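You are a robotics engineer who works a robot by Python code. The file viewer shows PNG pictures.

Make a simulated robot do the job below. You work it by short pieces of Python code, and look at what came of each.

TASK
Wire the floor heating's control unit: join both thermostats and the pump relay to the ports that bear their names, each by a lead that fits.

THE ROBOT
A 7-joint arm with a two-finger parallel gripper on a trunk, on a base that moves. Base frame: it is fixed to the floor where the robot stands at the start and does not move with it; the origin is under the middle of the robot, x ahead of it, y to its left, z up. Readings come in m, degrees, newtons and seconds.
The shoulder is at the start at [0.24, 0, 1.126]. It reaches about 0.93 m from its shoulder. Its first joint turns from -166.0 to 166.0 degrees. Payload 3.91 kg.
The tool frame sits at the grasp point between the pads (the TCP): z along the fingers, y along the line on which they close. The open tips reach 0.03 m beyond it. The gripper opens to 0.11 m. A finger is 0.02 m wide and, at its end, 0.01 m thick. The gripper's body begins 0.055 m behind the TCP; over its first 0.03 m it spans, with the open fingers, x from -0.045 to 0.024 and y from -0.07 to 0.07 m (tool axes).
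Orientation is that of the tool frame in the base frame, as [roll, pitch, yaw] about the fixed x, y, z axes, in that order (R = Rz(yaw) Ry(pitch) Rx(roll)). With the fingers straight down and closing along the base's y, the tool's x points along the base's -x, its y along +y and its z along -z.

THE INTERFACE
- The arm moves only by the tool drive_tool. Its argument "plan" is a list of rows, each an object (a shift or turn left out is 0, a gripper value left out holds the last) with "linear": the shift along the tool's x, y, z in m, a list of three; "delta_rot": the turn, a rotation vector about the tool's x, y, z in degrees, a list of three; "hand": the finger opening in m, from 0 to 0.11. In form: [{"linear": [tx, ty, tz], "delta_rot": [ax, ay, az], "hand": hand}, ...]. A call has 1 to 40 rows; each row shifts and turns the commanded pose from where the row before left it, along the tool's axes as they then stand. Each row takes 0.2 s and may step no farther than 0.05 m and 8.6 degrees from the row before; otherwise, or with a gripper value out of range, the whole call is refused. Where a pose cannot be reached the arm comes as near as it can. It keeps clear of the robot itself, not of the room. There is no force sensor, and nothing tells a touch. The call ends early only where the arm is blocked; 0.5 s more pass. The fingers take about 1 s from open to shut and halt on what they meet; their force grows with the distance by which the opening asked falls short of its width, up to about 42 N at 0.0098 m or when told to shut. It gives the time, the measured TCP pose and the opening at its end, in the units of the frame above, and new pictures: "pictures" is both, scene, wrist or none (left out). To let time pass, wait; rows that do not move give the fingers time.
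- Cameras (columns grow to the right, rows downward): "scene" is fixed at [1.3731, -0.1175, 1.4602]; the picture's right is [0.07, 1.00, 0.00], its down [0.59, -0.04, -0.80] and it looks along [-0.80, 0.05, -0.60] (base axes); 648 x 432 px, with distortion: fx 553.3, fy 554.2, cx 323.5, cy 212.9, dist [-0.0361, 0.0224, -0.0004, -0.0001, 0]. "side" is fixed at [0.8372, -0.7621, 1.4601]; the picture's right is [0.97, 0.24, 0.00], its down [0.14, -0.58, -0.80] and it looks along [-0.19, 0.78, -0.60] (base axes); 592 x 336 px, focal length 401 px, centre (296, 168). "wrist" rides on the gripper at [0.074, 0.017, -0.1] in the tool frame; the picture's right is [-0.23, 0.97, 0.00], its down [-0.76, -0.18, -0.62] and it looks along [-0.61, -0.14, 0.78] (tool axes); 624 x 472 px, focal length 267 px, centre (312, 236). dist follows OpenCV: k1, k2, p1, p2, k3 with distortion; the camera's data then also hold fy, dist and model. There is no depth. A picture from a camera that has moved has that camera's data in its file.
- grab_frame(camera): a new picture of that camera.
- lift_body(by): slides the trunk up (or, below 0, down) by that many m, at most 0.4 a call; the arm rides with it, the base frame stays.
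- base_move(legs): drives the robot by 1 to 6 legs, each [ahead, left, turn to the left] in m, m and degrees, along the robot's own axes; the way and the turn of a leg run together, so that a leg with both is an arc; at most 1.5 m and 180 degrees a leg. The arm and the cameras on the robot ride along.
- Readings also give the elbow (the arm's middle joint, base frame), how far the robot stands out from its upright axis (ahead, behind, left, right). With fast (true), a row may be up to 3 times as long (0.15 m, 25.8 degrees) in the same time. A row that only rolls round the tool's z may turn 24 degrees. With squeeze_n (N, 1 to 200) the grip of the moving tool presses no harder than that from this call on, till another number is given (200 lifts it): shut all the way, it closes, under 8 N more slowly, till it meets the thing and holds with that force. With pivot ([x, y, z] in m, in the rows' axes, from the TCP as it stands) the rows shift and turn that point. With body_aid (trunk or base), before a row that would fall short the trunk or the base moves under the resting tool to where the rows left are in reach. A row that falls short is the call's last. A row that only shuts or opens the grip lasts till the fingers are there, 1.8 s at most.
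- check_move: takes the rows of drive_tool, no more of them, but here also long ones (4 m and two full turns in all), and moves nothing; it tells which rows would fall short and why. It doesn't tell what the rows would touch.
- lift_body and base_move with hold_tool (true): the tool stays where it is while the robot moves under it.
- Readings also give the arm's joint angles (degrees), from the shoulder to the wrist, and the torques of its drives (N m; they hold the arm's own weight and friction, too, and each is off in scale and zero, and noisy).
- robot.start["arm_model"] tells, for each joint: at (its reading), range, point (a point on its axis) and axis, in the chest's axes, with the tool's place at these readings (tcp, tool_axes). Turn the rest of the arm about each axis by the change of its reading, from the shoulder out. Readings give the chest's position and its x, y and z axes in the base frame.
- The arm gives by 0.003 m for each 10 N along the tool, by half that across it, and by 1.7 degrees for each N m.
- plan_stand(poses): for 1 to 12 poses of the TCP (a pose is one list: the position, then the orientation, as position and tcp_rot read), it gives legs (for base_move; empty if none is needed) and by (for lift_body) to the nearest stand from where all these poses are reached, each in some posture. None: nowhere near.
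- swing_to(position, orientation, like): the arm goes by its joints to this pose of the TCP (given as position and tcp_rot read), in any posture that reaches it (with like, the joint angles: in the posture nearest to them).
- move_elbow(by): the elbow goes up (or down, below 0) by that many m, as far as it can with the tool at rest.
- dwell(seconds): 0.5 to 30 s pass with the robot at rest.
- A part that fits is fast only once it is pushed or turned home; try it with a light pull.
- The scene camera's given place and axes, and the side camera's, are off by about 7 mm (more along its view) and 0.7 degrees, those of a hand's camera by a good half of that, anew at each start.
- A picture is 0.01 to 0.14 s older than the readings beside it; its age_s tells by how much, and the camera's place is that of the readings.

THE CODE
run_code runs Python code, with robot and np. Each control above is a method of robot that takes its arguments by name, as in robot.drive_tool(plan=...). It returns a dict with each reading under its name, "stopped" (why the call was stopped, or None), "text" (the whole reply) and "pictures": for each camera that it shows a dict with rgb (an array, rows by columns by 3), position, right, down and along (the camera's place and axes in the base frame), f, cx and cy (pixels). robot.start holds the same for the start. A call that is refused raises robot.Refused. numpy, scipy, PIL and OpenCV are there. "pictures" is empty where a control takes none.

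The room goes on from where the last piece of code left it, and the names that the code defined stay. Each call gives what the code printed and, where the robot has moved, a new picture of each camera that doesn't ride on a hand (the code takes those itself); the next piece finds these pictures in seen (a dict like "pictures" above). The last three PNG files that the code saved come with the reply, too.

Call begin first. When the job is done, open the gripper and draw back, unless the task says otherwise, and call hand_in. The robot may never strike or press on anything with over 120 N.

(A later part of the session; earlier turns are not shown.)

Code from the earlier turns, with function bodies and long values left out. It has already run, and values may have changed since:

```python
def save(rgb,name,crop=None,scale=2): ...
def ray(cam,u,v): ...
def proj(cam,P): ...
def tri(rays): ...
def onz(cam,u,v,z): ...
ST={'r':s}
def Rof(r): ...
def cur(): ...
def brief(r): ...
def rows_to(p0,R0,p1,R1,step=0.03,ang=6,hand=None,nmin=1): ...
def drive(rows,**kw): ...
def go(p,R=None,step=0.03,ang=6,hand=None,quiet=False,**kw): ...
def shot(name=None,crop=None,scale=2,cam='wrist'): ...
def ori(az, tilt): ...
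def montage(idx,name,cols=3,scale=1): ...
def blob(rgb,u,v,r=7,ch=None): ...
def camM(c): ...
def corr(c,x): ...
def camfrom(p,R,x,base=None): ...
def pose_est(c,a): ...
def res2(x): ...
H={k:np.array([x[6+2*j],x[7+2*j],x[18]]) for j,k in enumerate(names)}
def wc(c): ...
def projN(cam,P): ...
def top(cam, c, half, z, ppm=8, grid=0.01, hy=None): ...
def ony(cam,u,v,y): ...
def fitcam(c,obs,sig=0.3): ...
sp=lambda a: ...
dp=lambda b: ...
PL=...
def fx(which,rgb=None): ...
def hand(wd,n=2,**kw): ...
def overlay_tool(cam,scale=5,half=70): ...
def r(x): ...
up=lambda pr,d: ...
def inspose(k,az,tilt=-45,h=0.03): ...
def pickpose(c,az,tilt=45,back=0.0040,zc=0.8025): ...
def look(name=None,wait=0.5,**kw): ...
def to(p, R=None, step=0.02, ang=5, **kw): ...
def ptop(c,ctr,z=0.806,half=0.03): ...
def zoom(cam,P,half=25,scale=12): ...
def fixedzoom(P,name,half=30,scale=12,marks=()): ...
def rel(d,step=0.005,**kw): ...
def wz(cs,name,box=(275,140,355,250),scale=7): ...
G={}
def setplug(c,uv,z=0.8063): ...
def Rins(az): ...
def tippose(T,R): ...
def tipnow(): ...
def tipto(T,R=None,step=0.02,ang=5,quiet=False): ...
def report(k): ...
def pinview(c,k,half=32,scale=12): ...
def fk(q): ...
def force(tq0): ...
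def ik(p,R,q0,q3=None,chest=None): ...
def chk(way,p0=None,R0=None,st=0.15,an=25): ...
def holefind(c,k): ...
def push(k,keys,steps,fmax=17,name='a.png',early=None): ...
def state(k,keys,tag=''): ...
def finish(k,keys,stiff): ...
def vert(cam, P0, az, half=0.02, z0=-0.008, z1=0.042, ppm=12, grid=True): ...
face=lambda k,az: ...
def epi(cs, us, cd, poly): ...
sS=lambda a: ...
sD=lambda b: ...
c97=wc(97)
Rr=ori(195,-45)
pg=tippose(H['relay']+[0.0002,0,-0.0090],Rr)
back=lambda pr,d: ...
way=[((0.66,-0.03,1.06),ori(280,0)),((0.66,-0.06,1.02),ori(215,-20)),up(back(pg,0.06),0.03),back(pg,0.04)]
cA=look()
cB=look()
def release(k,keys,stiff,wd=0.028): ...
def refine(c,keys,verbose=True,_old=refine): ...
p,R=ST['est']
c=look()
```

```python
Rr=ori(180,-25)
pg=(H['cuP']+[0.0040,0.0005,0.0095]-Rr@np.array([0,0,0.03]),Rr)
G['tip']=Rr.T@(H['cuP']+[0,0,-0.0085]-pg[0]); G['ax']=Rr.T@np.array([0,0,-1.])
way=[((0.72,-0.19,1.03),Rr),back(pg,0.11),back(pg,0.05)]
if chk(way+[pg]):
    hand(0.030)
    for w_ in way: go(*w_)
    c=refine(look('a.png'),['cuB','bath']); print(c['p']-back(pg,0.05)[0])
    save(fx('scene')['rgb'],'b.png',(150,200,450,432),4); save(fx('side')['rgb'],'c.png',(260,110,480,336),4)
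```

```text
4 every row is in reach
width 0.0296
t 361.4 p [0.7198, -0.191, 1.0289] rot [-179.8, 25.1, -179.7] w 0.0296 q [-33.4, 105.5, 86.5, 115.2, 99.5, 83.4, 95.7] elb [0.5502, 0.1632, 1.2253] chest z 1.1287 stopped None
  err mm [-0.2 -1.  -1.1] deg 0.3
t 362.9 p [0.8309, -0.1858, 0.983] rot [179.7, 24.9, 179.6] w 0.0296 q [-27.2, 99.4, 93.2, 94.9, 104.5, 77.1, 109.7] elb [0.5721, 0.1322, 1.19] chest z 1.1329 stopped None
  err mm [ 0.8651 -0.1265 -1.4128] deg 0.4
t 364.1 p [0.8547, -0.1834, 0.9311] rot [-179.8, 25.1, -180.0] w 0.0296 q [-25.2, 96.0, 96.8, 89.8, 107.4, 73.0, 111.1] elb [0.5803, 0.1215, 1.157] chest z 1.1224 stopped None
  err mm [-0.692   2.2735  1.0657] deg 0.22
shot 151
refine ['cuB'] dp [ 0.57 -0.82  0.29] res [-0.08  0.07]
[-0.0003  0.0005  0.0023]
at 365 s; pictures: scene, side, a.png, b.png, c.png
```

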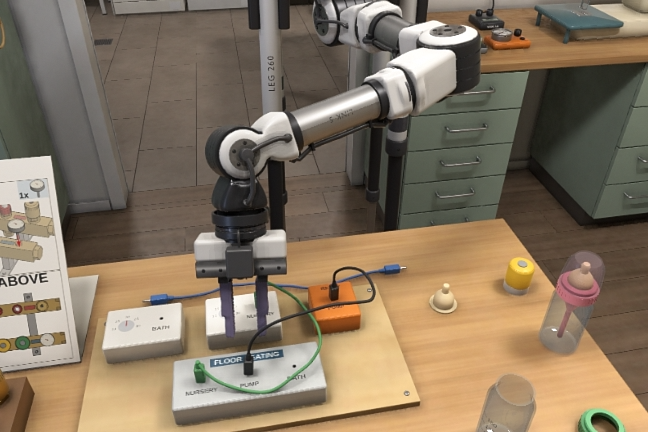

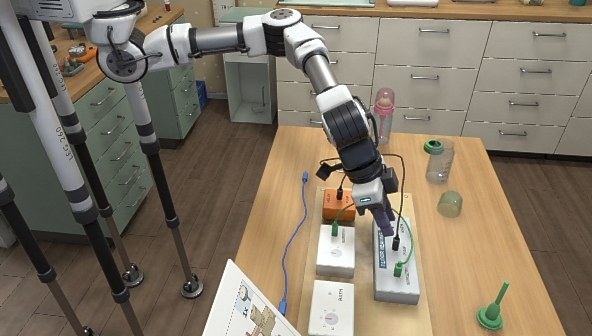

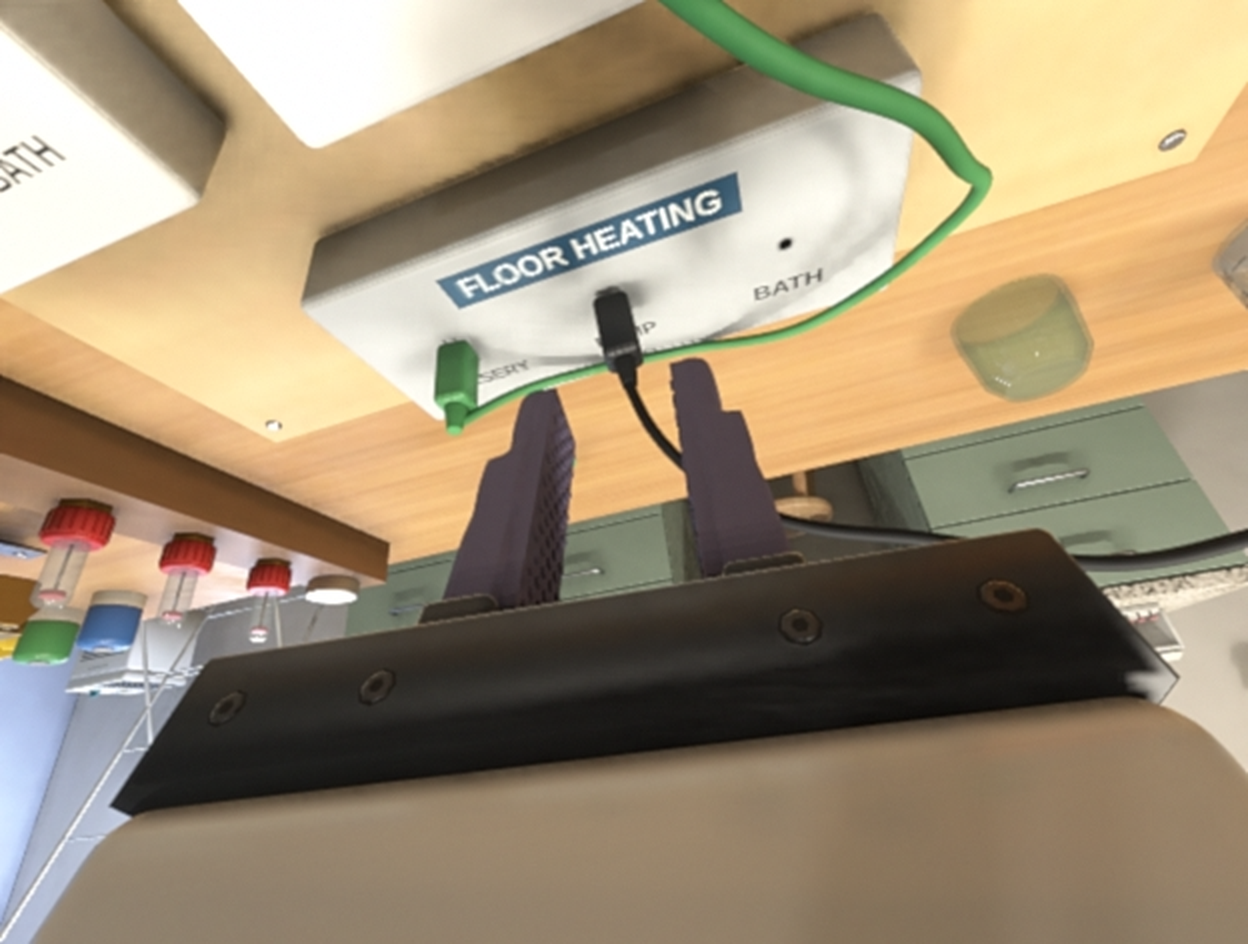

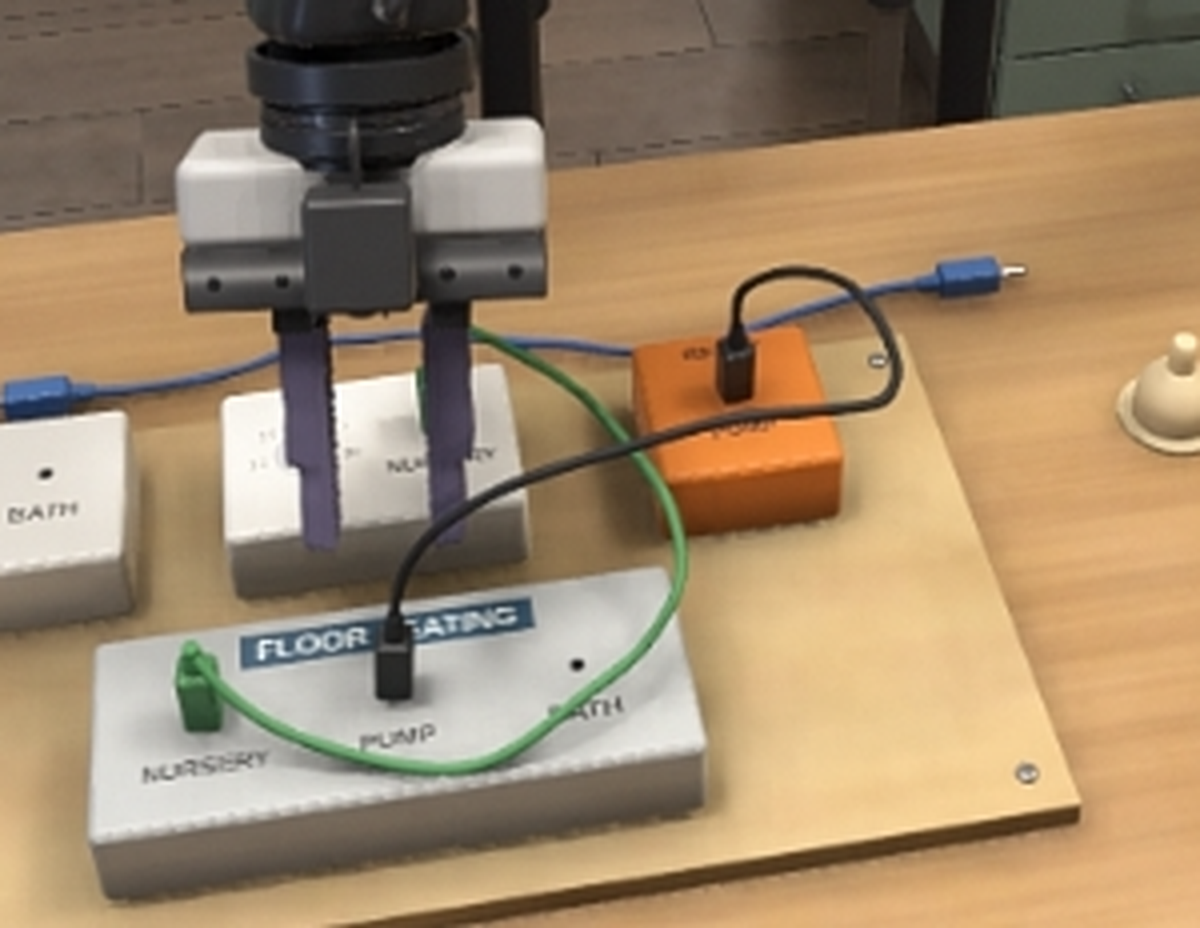

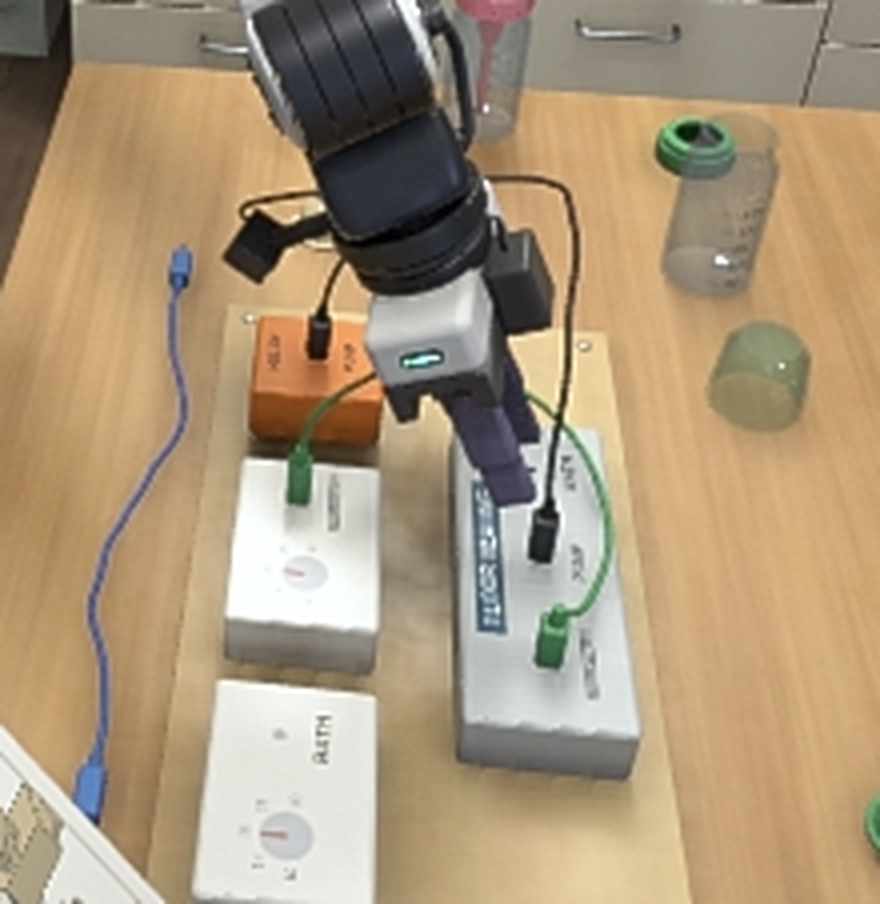

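```python
c0=c
to(*pg,step=0.007)
cA=refine(look(),['cuB']); G['tq0']=np.array(ST['r']['joint torques']); print(cA['p']-pg[0])
hand(0.0,3); cB=refine(look(),['cuB']); print(force(G['tq0']).round(1)); report('cuP')
c=push('cuP',['cuB'],[0.002]*7,name='b.png')
wz([cA,cB,c],'a.png',scale=5)
save(np.hstack([vert(x_,face(k,180),180,0.015) for x_,k in ((c0,'cuP'),(cA,'cuP'),(c,'cuP'),(c,'cuN'))]),'c.png',None,1)
```

```text
t 366.5 p [0.8762, -0.187, 0.8847] rot [-180.0, 25.0, -179.9] w 0.0296 q [-22.7, 92.1, 100.2, 83.9, 110.1, 69.0, 112.8] elb [0.5874, 0.1102, 1.1321] chest z 1.1223 stopped None
shot 152
refine ['cuB'] dp [ 0.33 -0.39  0.21] res [-0.03  0.04]
[-0.0002 -0.0006 -0.0003]
width 0.0117
shot 153
refine ['cuB'] dp [-0.2   0.02 -0.23] res [-0.   -0.03]
[-0.3 -1.2  0.4]
tip-hole mm [-0.1  -1.12 -8.9 ] axis [ 0.0017 -0.0028 -1.    ] w 0.0117 tq [-1.14, 19.64, -8.98, -1.17, 0.58, 0.1, 0.1]
shot 154
  cmd 2.0 tip-hole [-0.46 -1.22 -8.65] F [-0.4 -2.2  3.7] ax [ 0.004 -0.005] w 0.0117
shot 155
  cmd 2.0 tip-hole [-0.33 -1.23 -8.77] F [-0.6 -1.9  7.4] ax [ 0.008 -0.004] w 0.0117
shot 156
  cmd 2.0 tip-hole [-0.03 -1.11 -9.8 ] F [-0.9 -1.7  9.1] ax [ 0.008 -0.005] w 0.0117
shot 157
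  cmd 2.0 tip-hole [ -0.39  -1.25 -10.45] F [-1.7 -1.4 11.9] ax [ 0.008 -0.005] w 0.0117
shot 158
  cmd 2.0 tip-hole [ -0.45  -1.3  -10.53] F [-2.1 -1.2 15.9] ax [ 0.01  -0.005] w 0.0117
shot 159
  cmd 2.0 tip-hole [ -0.21  -1.25 -10.74] F [-1.5 -1.  19.1] ax [ 0.012 -0.004] w 0.0117
at 376 s; pictures: scene, side, b.png, a.png, c.png
```

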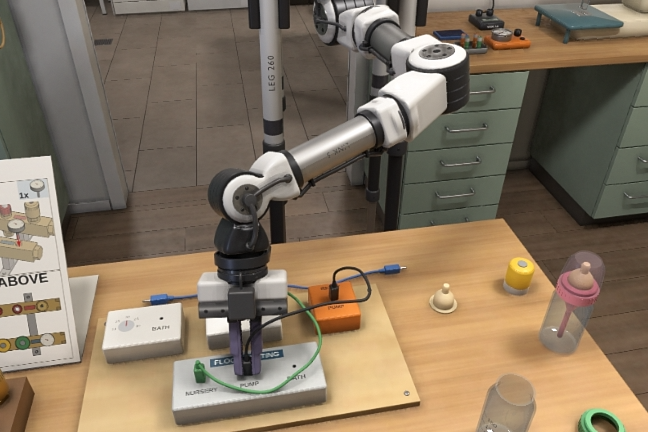

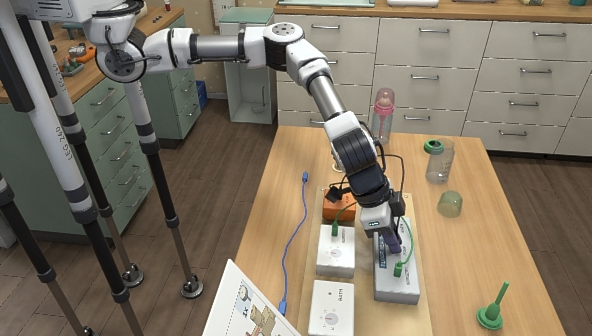

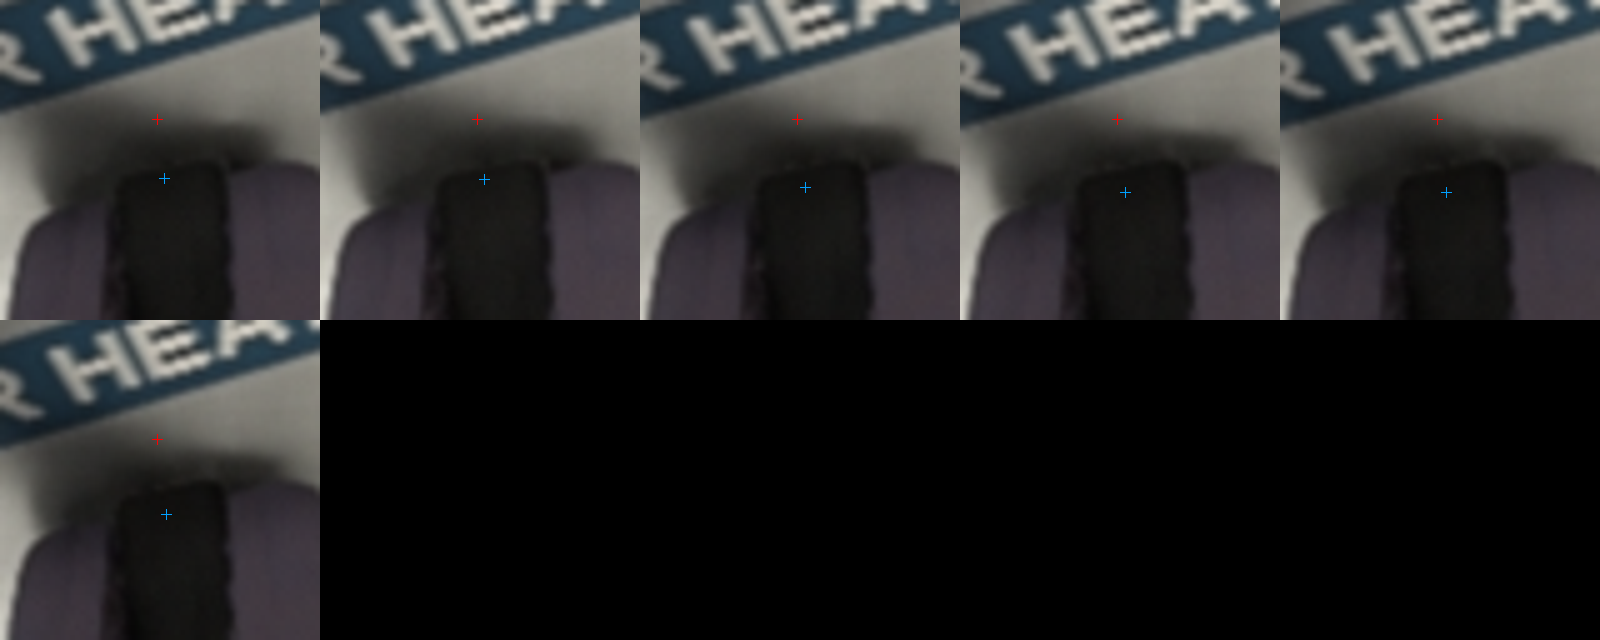

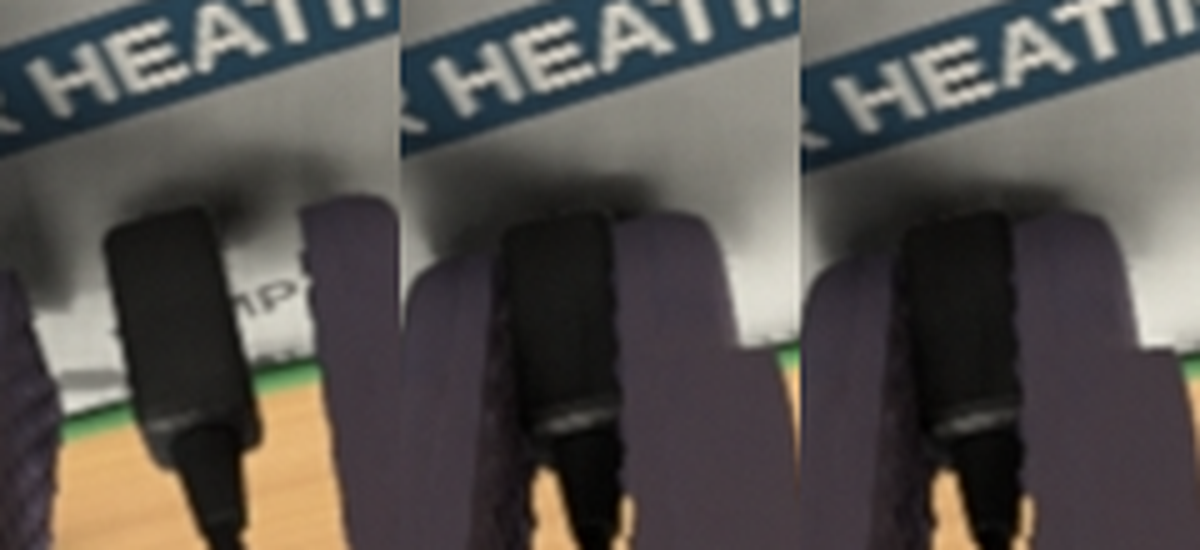

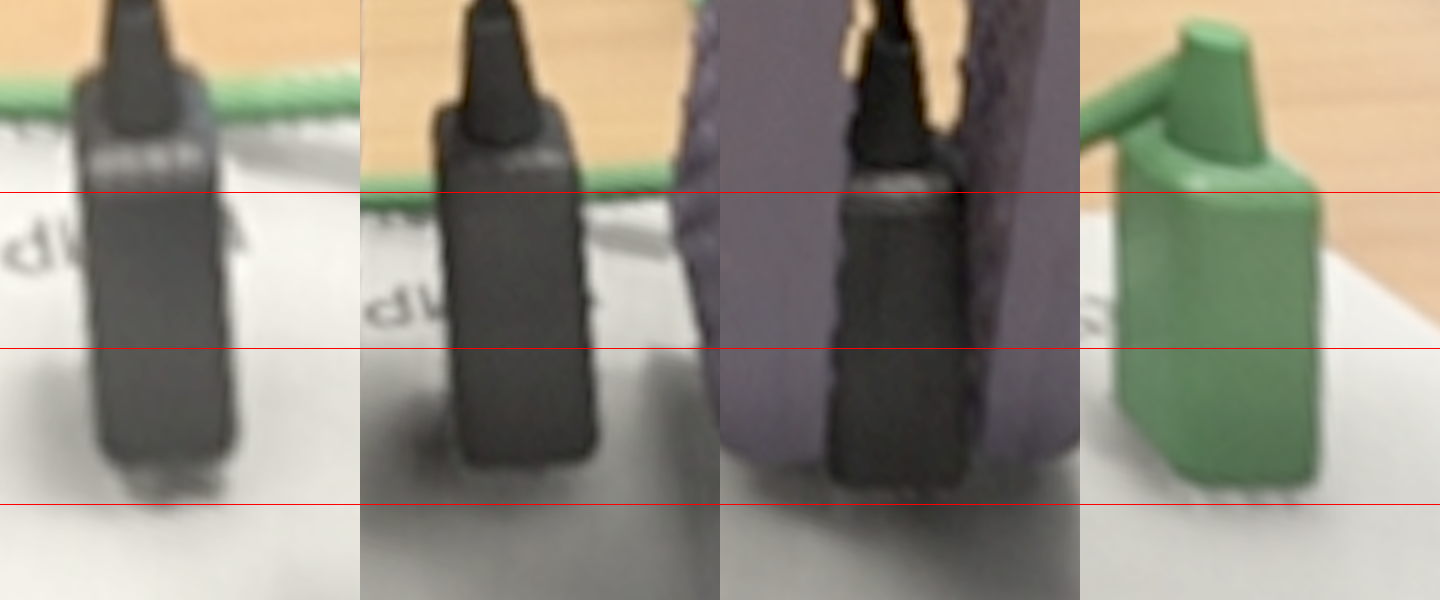

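```python
c=release('cuP',['cuB'],2.0)
def guarded(d,n,lim=2.5):
    for i in range(n):
        tq=np.array(ST['r']['joint torques']); rel(np.array(d)/n,0.008); F=force(tq); print('  step F',F.round(1))
        if np.linalg.norm(F)>lim: print('HALT'); return False
    return True
p,R=ST['est']
ok=guarded(-R[:,2]*0.05,4)
c=refine(look(),['cuB']); save(np.hstack([vert(c0,face('cuP',180),180,0.015),vert(c,face('cuP',180),180,0.015),vert(c,face('cuN',180),180,0.015)]),'a.png',None,1)
save(fx('scene')['rgb'],'b.png',(150,200,450,432),4); save(fx('side')['rgb'],'c.png',(260,110,480,336),4)
```

```text
shot 160
   unload tip-hole [ -0.15  -1.18 -10.74] F [ 0.  -2.1  6.4]
shot 161
   pull tip-hole [ -0.15  -1.18 -10.76] F [-0.9 -1.9  5.2]
shot 162
   pull tip-hole [ -0.55  -1.31 -10.51] F [-0.7 -1.9  2.5]
shot 163
   pull tip-hole [ -0.59  -1.39 -10.53] F [-1.1 -1.8  2.5]
shot 164
   pull tip-hole [ -0.57  -1.31 -10.5 ] F [ 1.1 -2.4 -0.4]
shot 165
   pull tip-hole [ -0.58  -1.3  -10.53] F [ 2.5 -3.6 -3.4]
shot 166
   neutral tip-hole [ -0.42  -1.25 -10.6 ] F [ 2.5 -2.9  0.1]
width 0.0277
  step F [-0.2 -0.5  1.3]
  step F [-1.6  1.3  0.6]
  step F [ 0.2 -0.4  0.5]
  step F [ 0.3  0.4 -0.9]
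shot 167
refine ['cuB'] dp [-0.01 -0.49 -0.17] res [-0.06 -0.01]
at 389 s; pictures: scene, side, a.png, b.png, c.png
```

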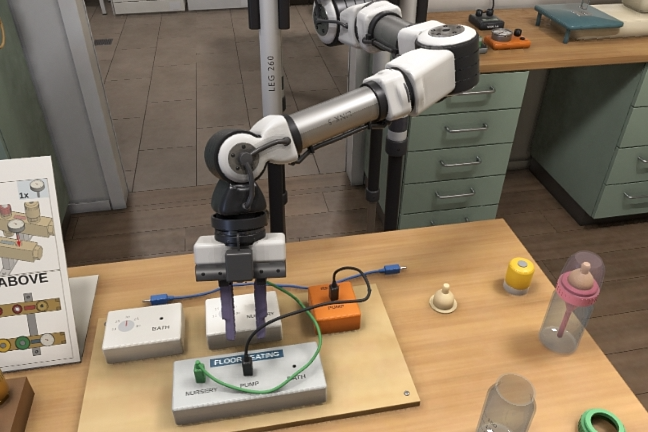

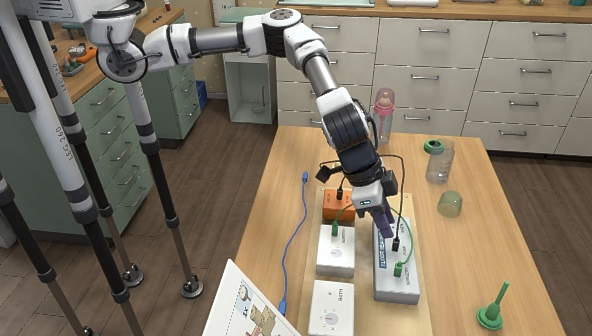

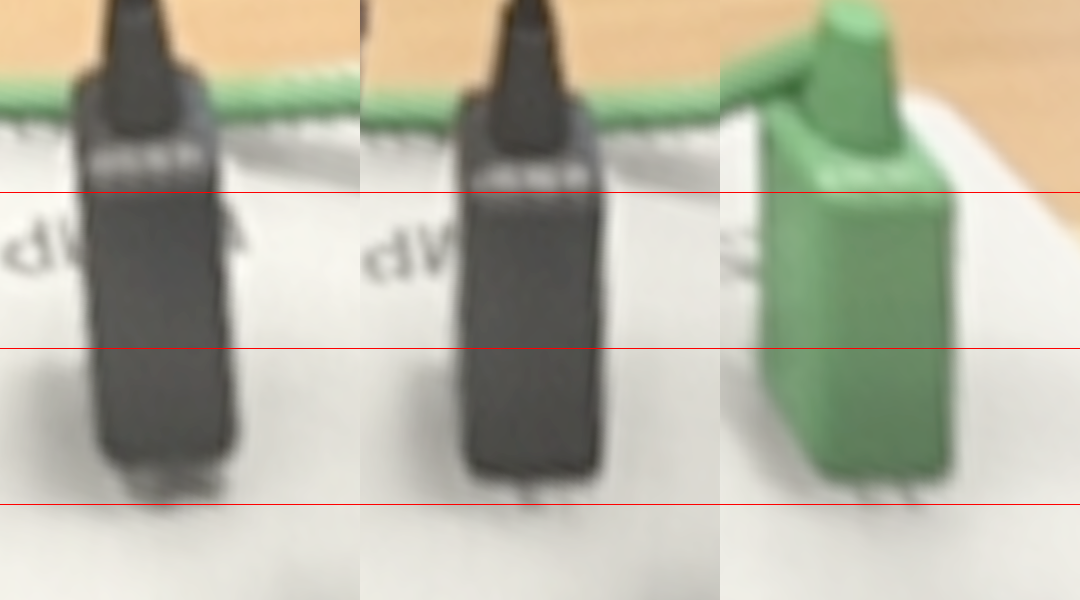

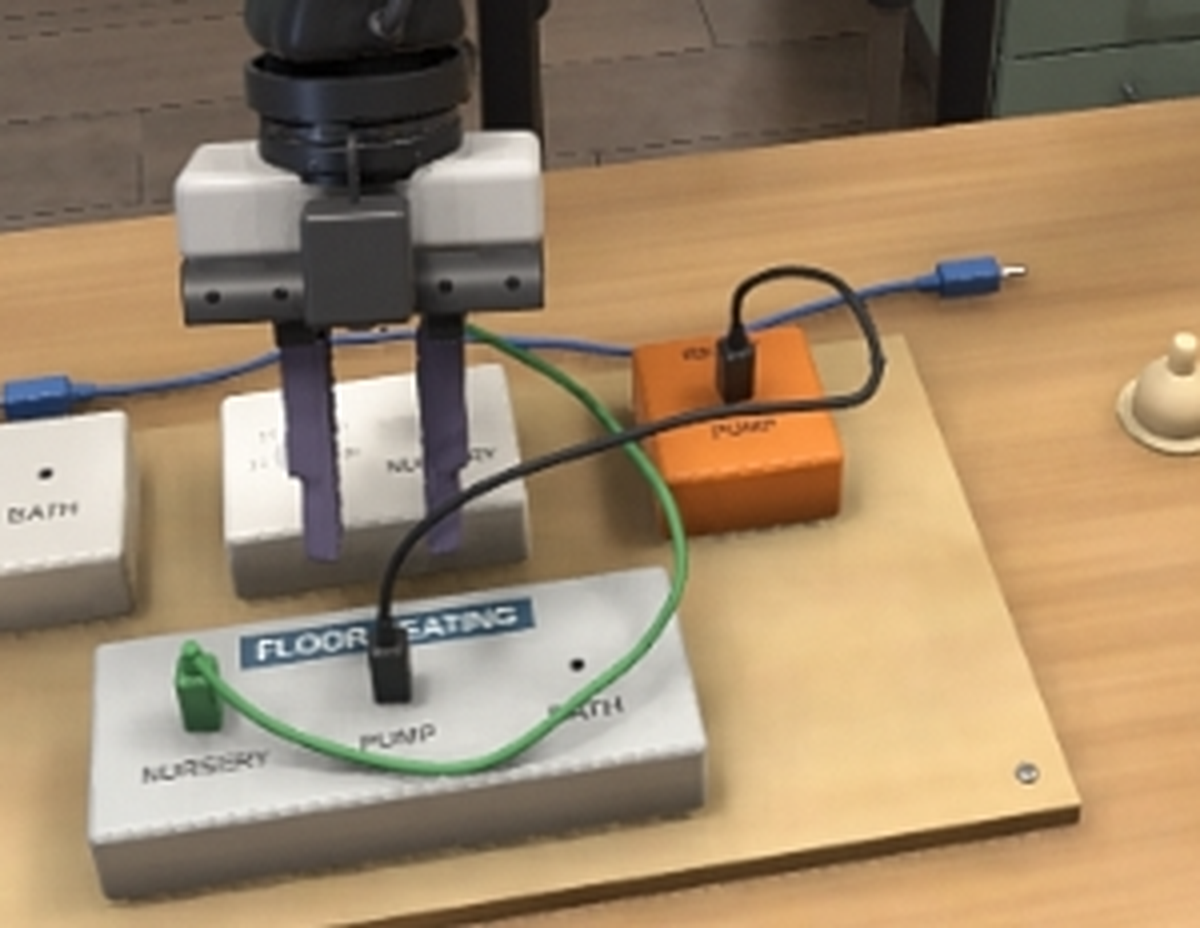

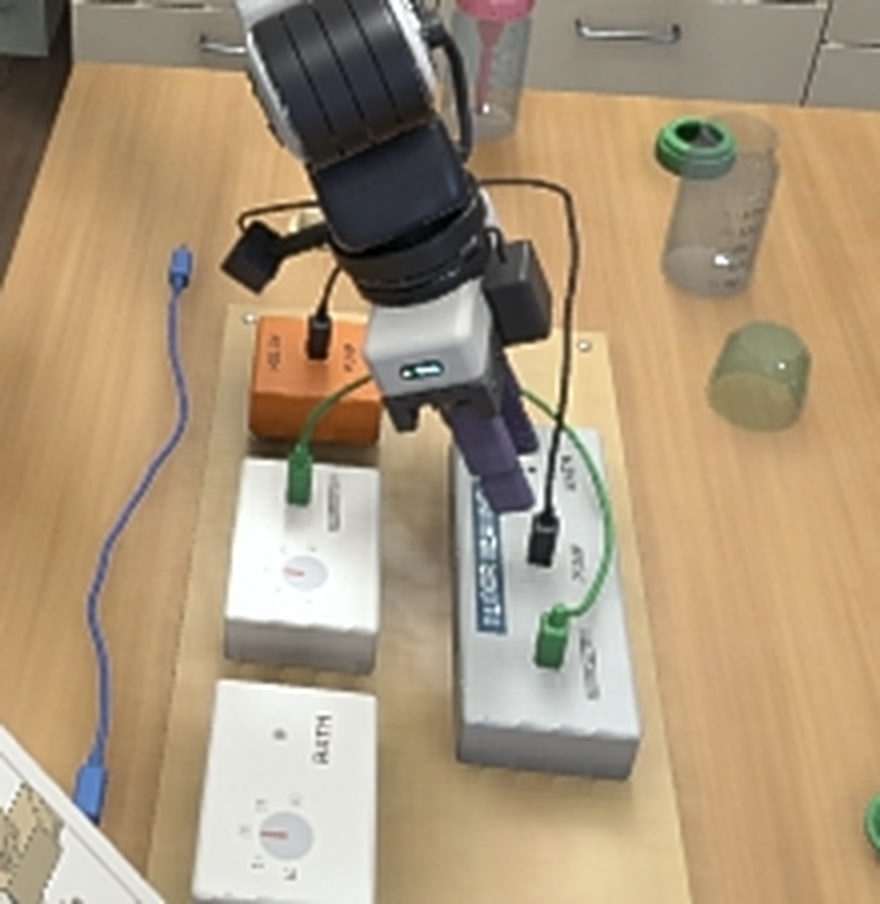

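```python
pp=pickpose(PL['b1'],276.5,tilt=43,zc=0.802)
p,R=ST['est']
way=[(p-R[:,2]*0.07,R),((0.70,-0.22,1.02),ori(230,0)),((0.68,-0.28,0.96),ori(272,35)),up(pp,0.08),up(pp,0.035)]
if chk(way+[pp]):
    hand(0.028)
    for w_ in way: go(*w_)
    c=refine(look('a.png'),['bath']); print(c['p']-pp[0])
    save(top(c,PL['b1'],0.035,0.8063,ppm=12),'b.png',None,1)
    save(fx('side')['rgb'],'c.png',(200,150,420,336),4)
```

```text
10 every row is in reach
width 0.0277
t 390.6 p [0.8258, -0.1873, 0.9905] rot [180.0, 24.9, -179.6] w 0.0277 q [-27.5, 100.8, 92.1, 95.6, 103.0, 78.1, 108.8] elb [0.5679, 0.1342, 1.1851] chest z 1.1235 stopped None
  err mm [-0.2924 -1.1573  0.2101] deg 0.06
t 393.1 p [0.699, -0.2191, 1.0211] rot [179.9, 0.4, -130.2] w 0.0277 q [-25.1, 100.3, 84.0, 99.7, 79.1, 94.3, 54.7] elb [0.5759, 0.1184, 1.1943] chest z 1.1253 stopped None
  err mm [-1.   0.9  1.1] deg 0.46
t 395.6 p [0.6804, -0.2788, 0.9591] rot [180.0, -35.5, -87.9] w 0.0277 q [-34.9, 82.2, 84.5, 111.3, 87.3, 63.3, 13.7] elb [0.5555, 0.1775, 1.0808] chest z 1.1253 stopped None
  err mm [ 0.4  1.2 -0.9] deg 0.51
t 396.5 p [0.6914, -0.3287, 0.9106] rot [179.9, -42.8, -83.7] w 0.0277 q [-31.1, 75.6, 89.0, 107.7, 96.7, 53.0, 9.9] elb [0.5559, 0.1505, 1.0351] chest z 1.1253 stopped None
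  err mm [-2.1176 -2.5995  0.1804] deg 0.34
t 397.3 p [0.6954, -0.3259, 0.865] rot [179.9, -42.7, -83.2] w 0.0277 q [-31.8, 72.2, 93.0, 106.0, 100.0, 49.9, 11.7] elb [0.5489, 0.1481, 1.0128] chest z 1.1252 stopped None
  err mm [ 1.8824  0.2005 -0.4196] deg 0.39
shot 168
refine ['bath'] dp [0.07 0.93 0.03] res [-0.    0.09]
[0.0018 0.0011 0.0349]
at 398 s; pictures: scene, side, a.png, b.png, c.png
```

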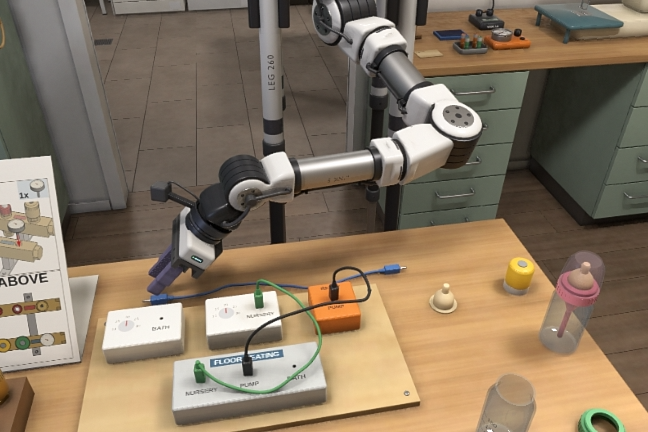

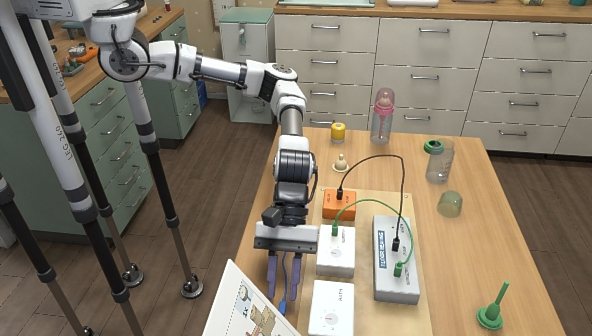

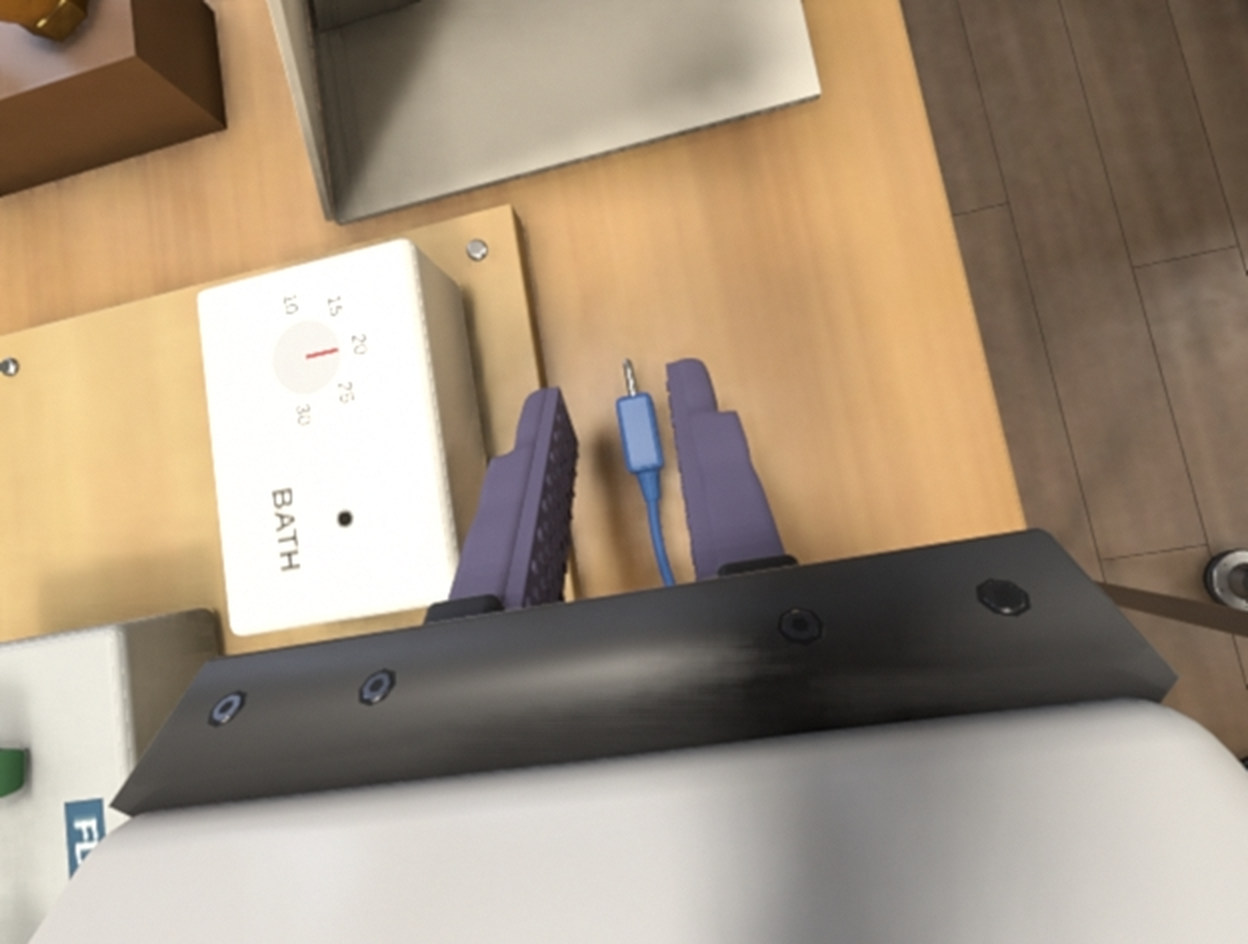

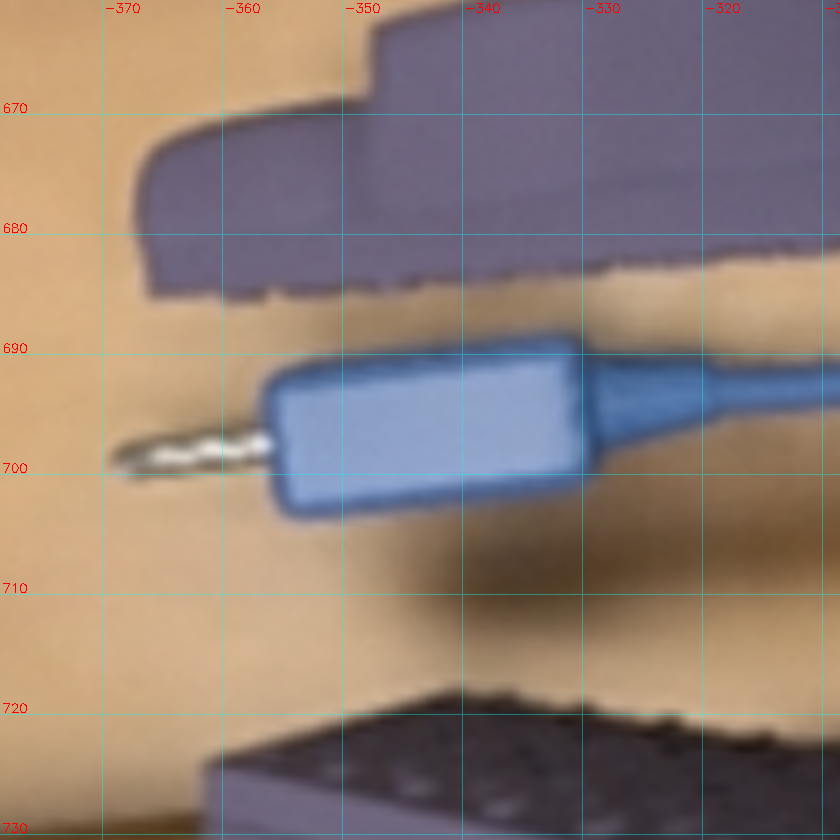

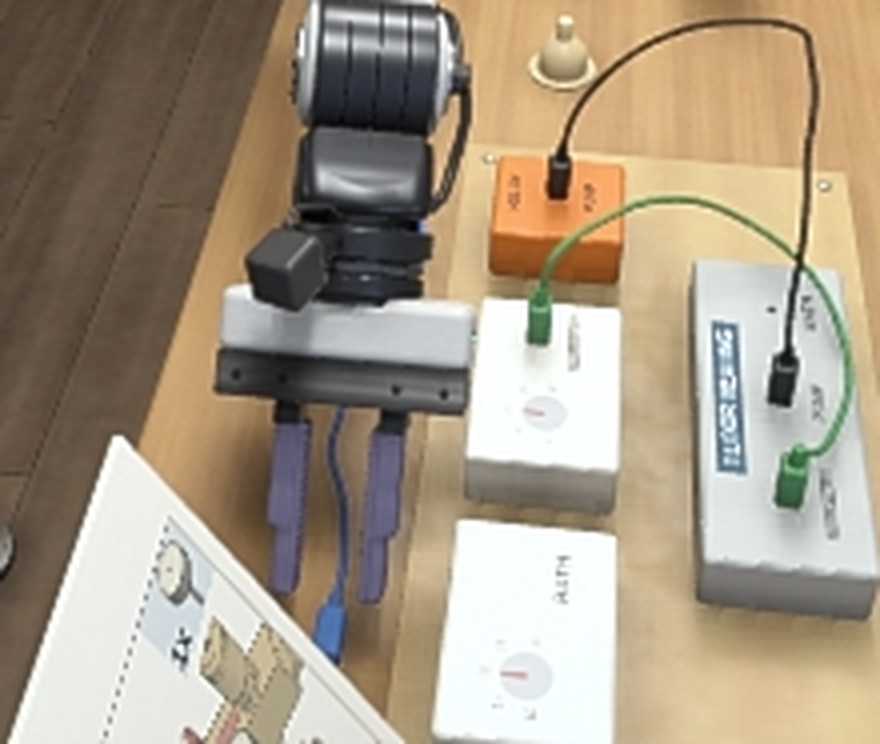

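```python
ST['r']=robot.move_elbow(by=0.12); brief(ST['r'])
c=refine(look(),['bath'])
PL['b1']=(0.6958,-0.3428)
pp=pickpose(PL['b1'],276.5,tilt=43,zc=0.802,back=0.005)
to(*pp,step=0.007)
cA=refine(look(),['bath']); print(cA['p']-pp[0],ST['r']['joint torques'])
wz([cA],'a.png')
```

```text
t 399.2 p [0.6952, -0.326, 0.8647] rot [179.8, -42.8, -83.1] w 0.0277 q [-28.2, 90.0, 108.1, 105.5, 87.9, 30.1, 9.9] elb [0.5718, 0.141, 1.1213] chest z 1.1367 stopped None
shot 169
refine ['bath'] dp [0.07 0.93 0.03] res [-0.    0.09]
t 401.0 p [0.6936, -0.3246, 0.8296] rot [179.8, -43.4, -83.1] w 0.0277 q [-27.7, 86.7, 110.9, 103.5, 90.4, 27.6, 11.0] elb [0.5728, 0.1368, 1.1019] chest z 1.1367 stopped None
shot 170
refine ['bath'] dp [0.05 0.   0.05] res [-0.  0.]
[ 0.0004  0.0004 -0.0006] [-0.16, 16.27, -9.82, 0.79, -0.08, -0.89, 0.07]
at 402 s; pictures: scene, side, a.png
```

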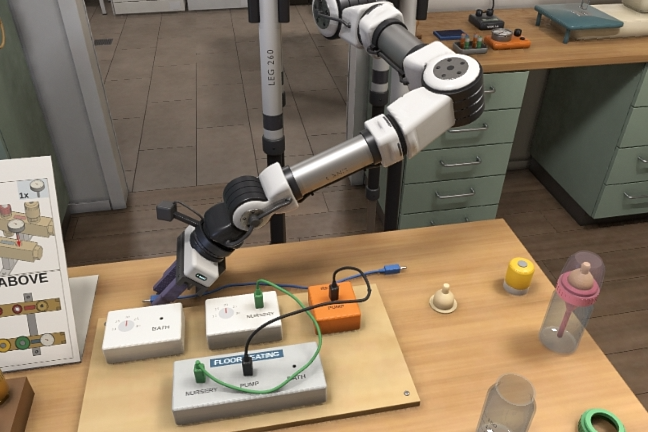

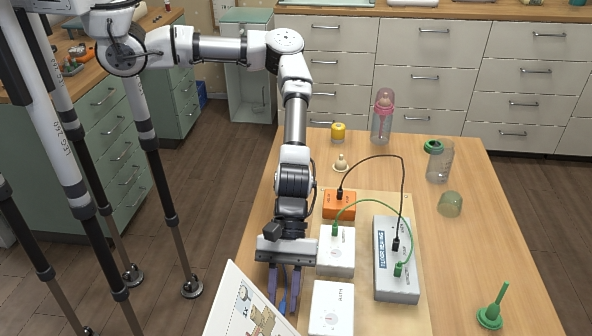

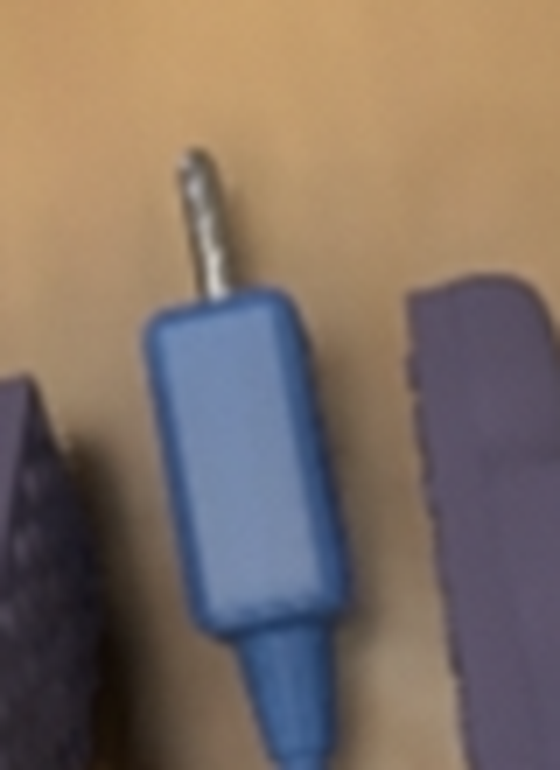

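```python
hand(0.0,4); cB=refine(look(),['bath']); print(cB['p'])
rel([-0.003,0,0.03],0.008); cC=look(); brief(ST['r'])
wz([cA,cB,cC],'a.png')
```

```text
width 0.0116
shot 171
refine ['bath'] dp [0.06 0.29 0.04] res [-0.    0.02]
[ 0.6939 -0.3239  0.8303]
shot 172
t 405.6 p [0.6912, -0.3242, 0.8594] rot [179.8, -43.4, -83.6] w 0.0116 q [-28.6, 89.2, 108.5, 105.8, 88.2, 29.6, 10.8] elb [0.5693, 0.1441, 1.1191] chest z 1.1367 stopped None
at 406 s; pictures: scene, side, a.png
```

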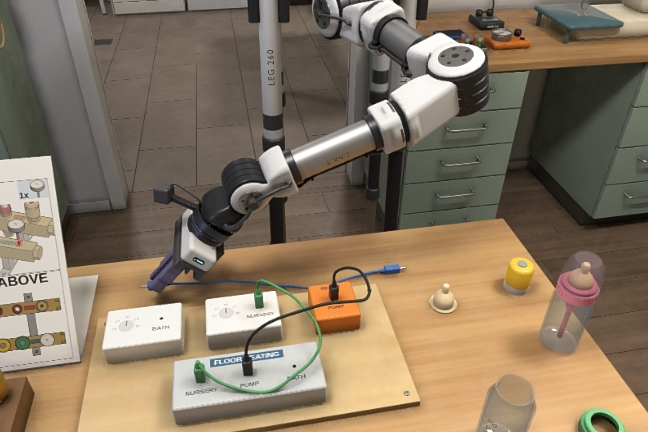

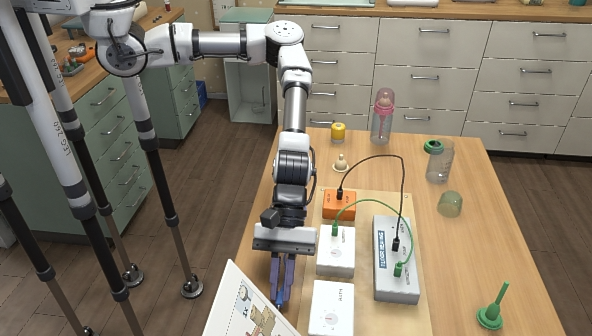

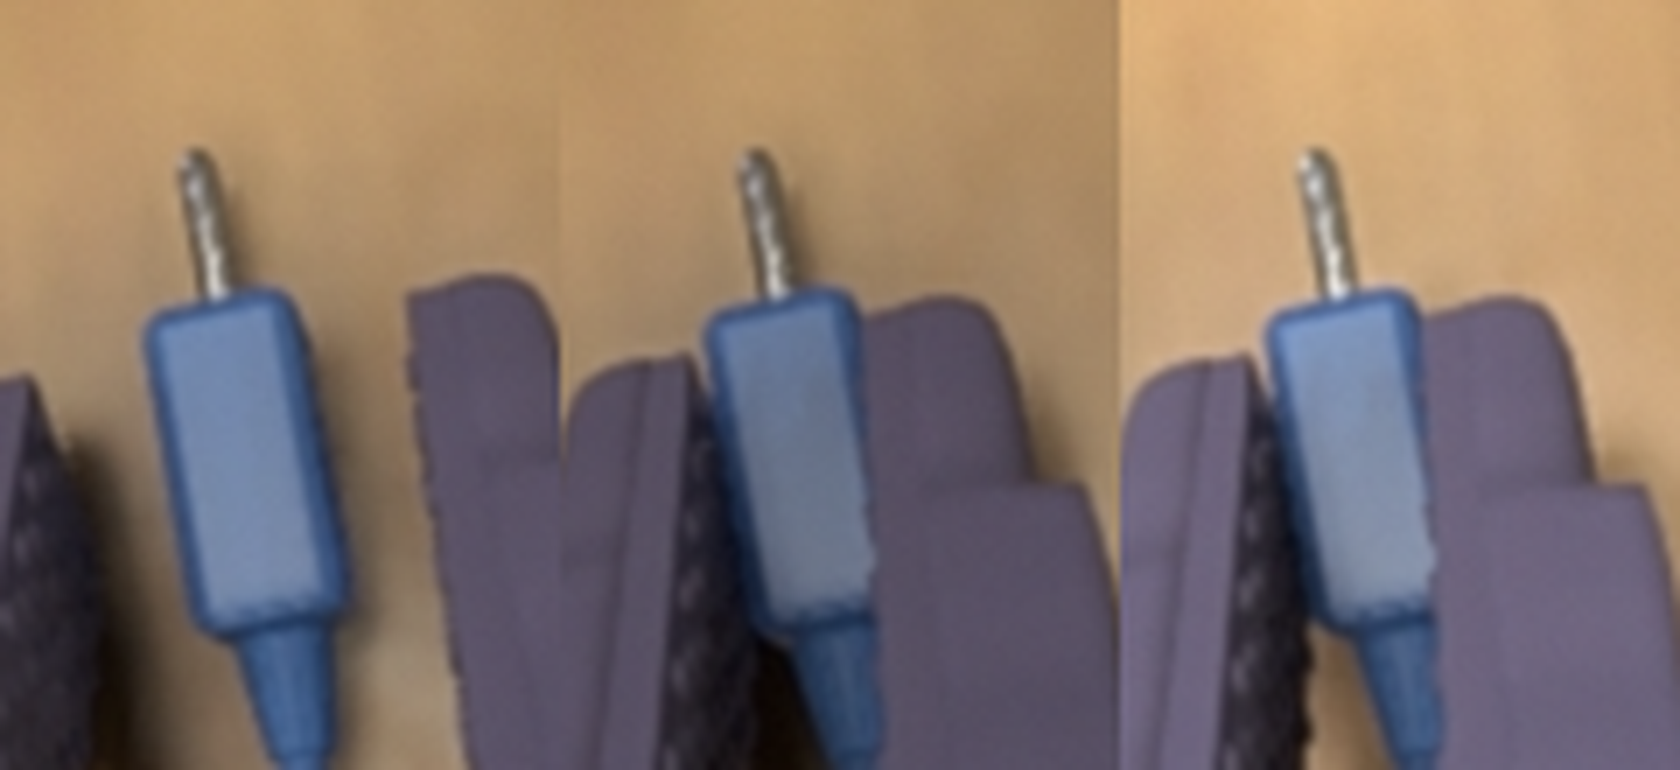

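```python
setplug(cB,(275+195.5/7-.5,140+148.5/7-.5))
way=[((0.69,-0.33,0.865),ori(268,32)),((0.715,-0.295,0.88),ori(225,0)),(H['bath']+[0,0,0.02],Rins(182))]
if chk([tippose(*w_) for w_ in way]+[tippose(H['bath']-[0,0,0.025],Rins(182))]):
    for w_ in way: tipto(*w_)
    c=refine(look('a.png'),['bath']); report('bath')
    tipto(H['bath']+[0.0003,0,0.005],Rins(182),step=0.005)
    c=refine(look(),['bath']); report('bath')
    save(pinview(c,'bath'),'b.png',None,1)
    fixedzoom(H['bath']+[0,0,0.01],'c.png',half=20,scale=18,marks=[tipnow()])
```

```text
tip world [ 0.6984 -0.3697  0.8063] tool [16.9918  0.5094 48.9974] axis [ 0.7271 -0.      0.6865]
8 every row is in reach
t 406.5 p [0.6933, -0.2882, 0.8982] rot [-179.8, -31.8, -91.8] w 0.0116 q [-29.4, 95.4, 103.8, 105.2, 76.2, 45.2, 23.0] elb [0.5688, 0.146, 1.1611] chest z 1.1367 stopped None
t 409.2 p [0.7266, -0.2845, 0.9286] rot [-180.0, 0.5, -135.0] w 0.0116 q [-12.1, 104.2, 105.4, 88.9, 75.3, 75.6, 62.0] elb [0.5894, 0.0398, 1.2167] chest z 1.1367 stopped None
t 412.4 p [0.7533, -0.3194, 0.9138] rot [179.9, 47.0, -178.1] w 0.0116 q [-3.4, 108.5, 118.4, 105.1, 127.0, 72.8, 63.1] elb [0.5863, -0.0104, 1.2333] chest z 1.1338 stopped None
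shot 173
refine ['bath'] dp [ 0.16 -0.41  0.36] res [-0.03  0.05]
tip-hole mm [-0.9  -0.26 20.21] axis [ 0.0054 -0.0006 -1.    ] w 0.0116 tq [-0.17, 17.89, -8.26, -2.45, 0.72, 0.29, 0.08]
t 414.1 p [0.7557, -0.3192, 0.8993] rot [-179.9, 46.5, -178.0] w 0.0116 q [-2.9, 107.0, 119.4, 104.1, 127.9, 72.2, 62.7] elb [0.5902, -0.0131, 1.2274] chest z 1.1338 stopped None
shot 174
refine ['bath'] dp [0.06 0.03 0.14] res [0.01 0.01]
tip-hole mm [ 0.07 -0.09  5.03] axis [-0.0033 -0.0001 -1.    ] w 0.0116 tq [0.04, 18.21, -8.19, -2.31, 0.72, 0.31, 0.1]
at 415 s; pictures: scene, side, a.png, b.png, c.png
```

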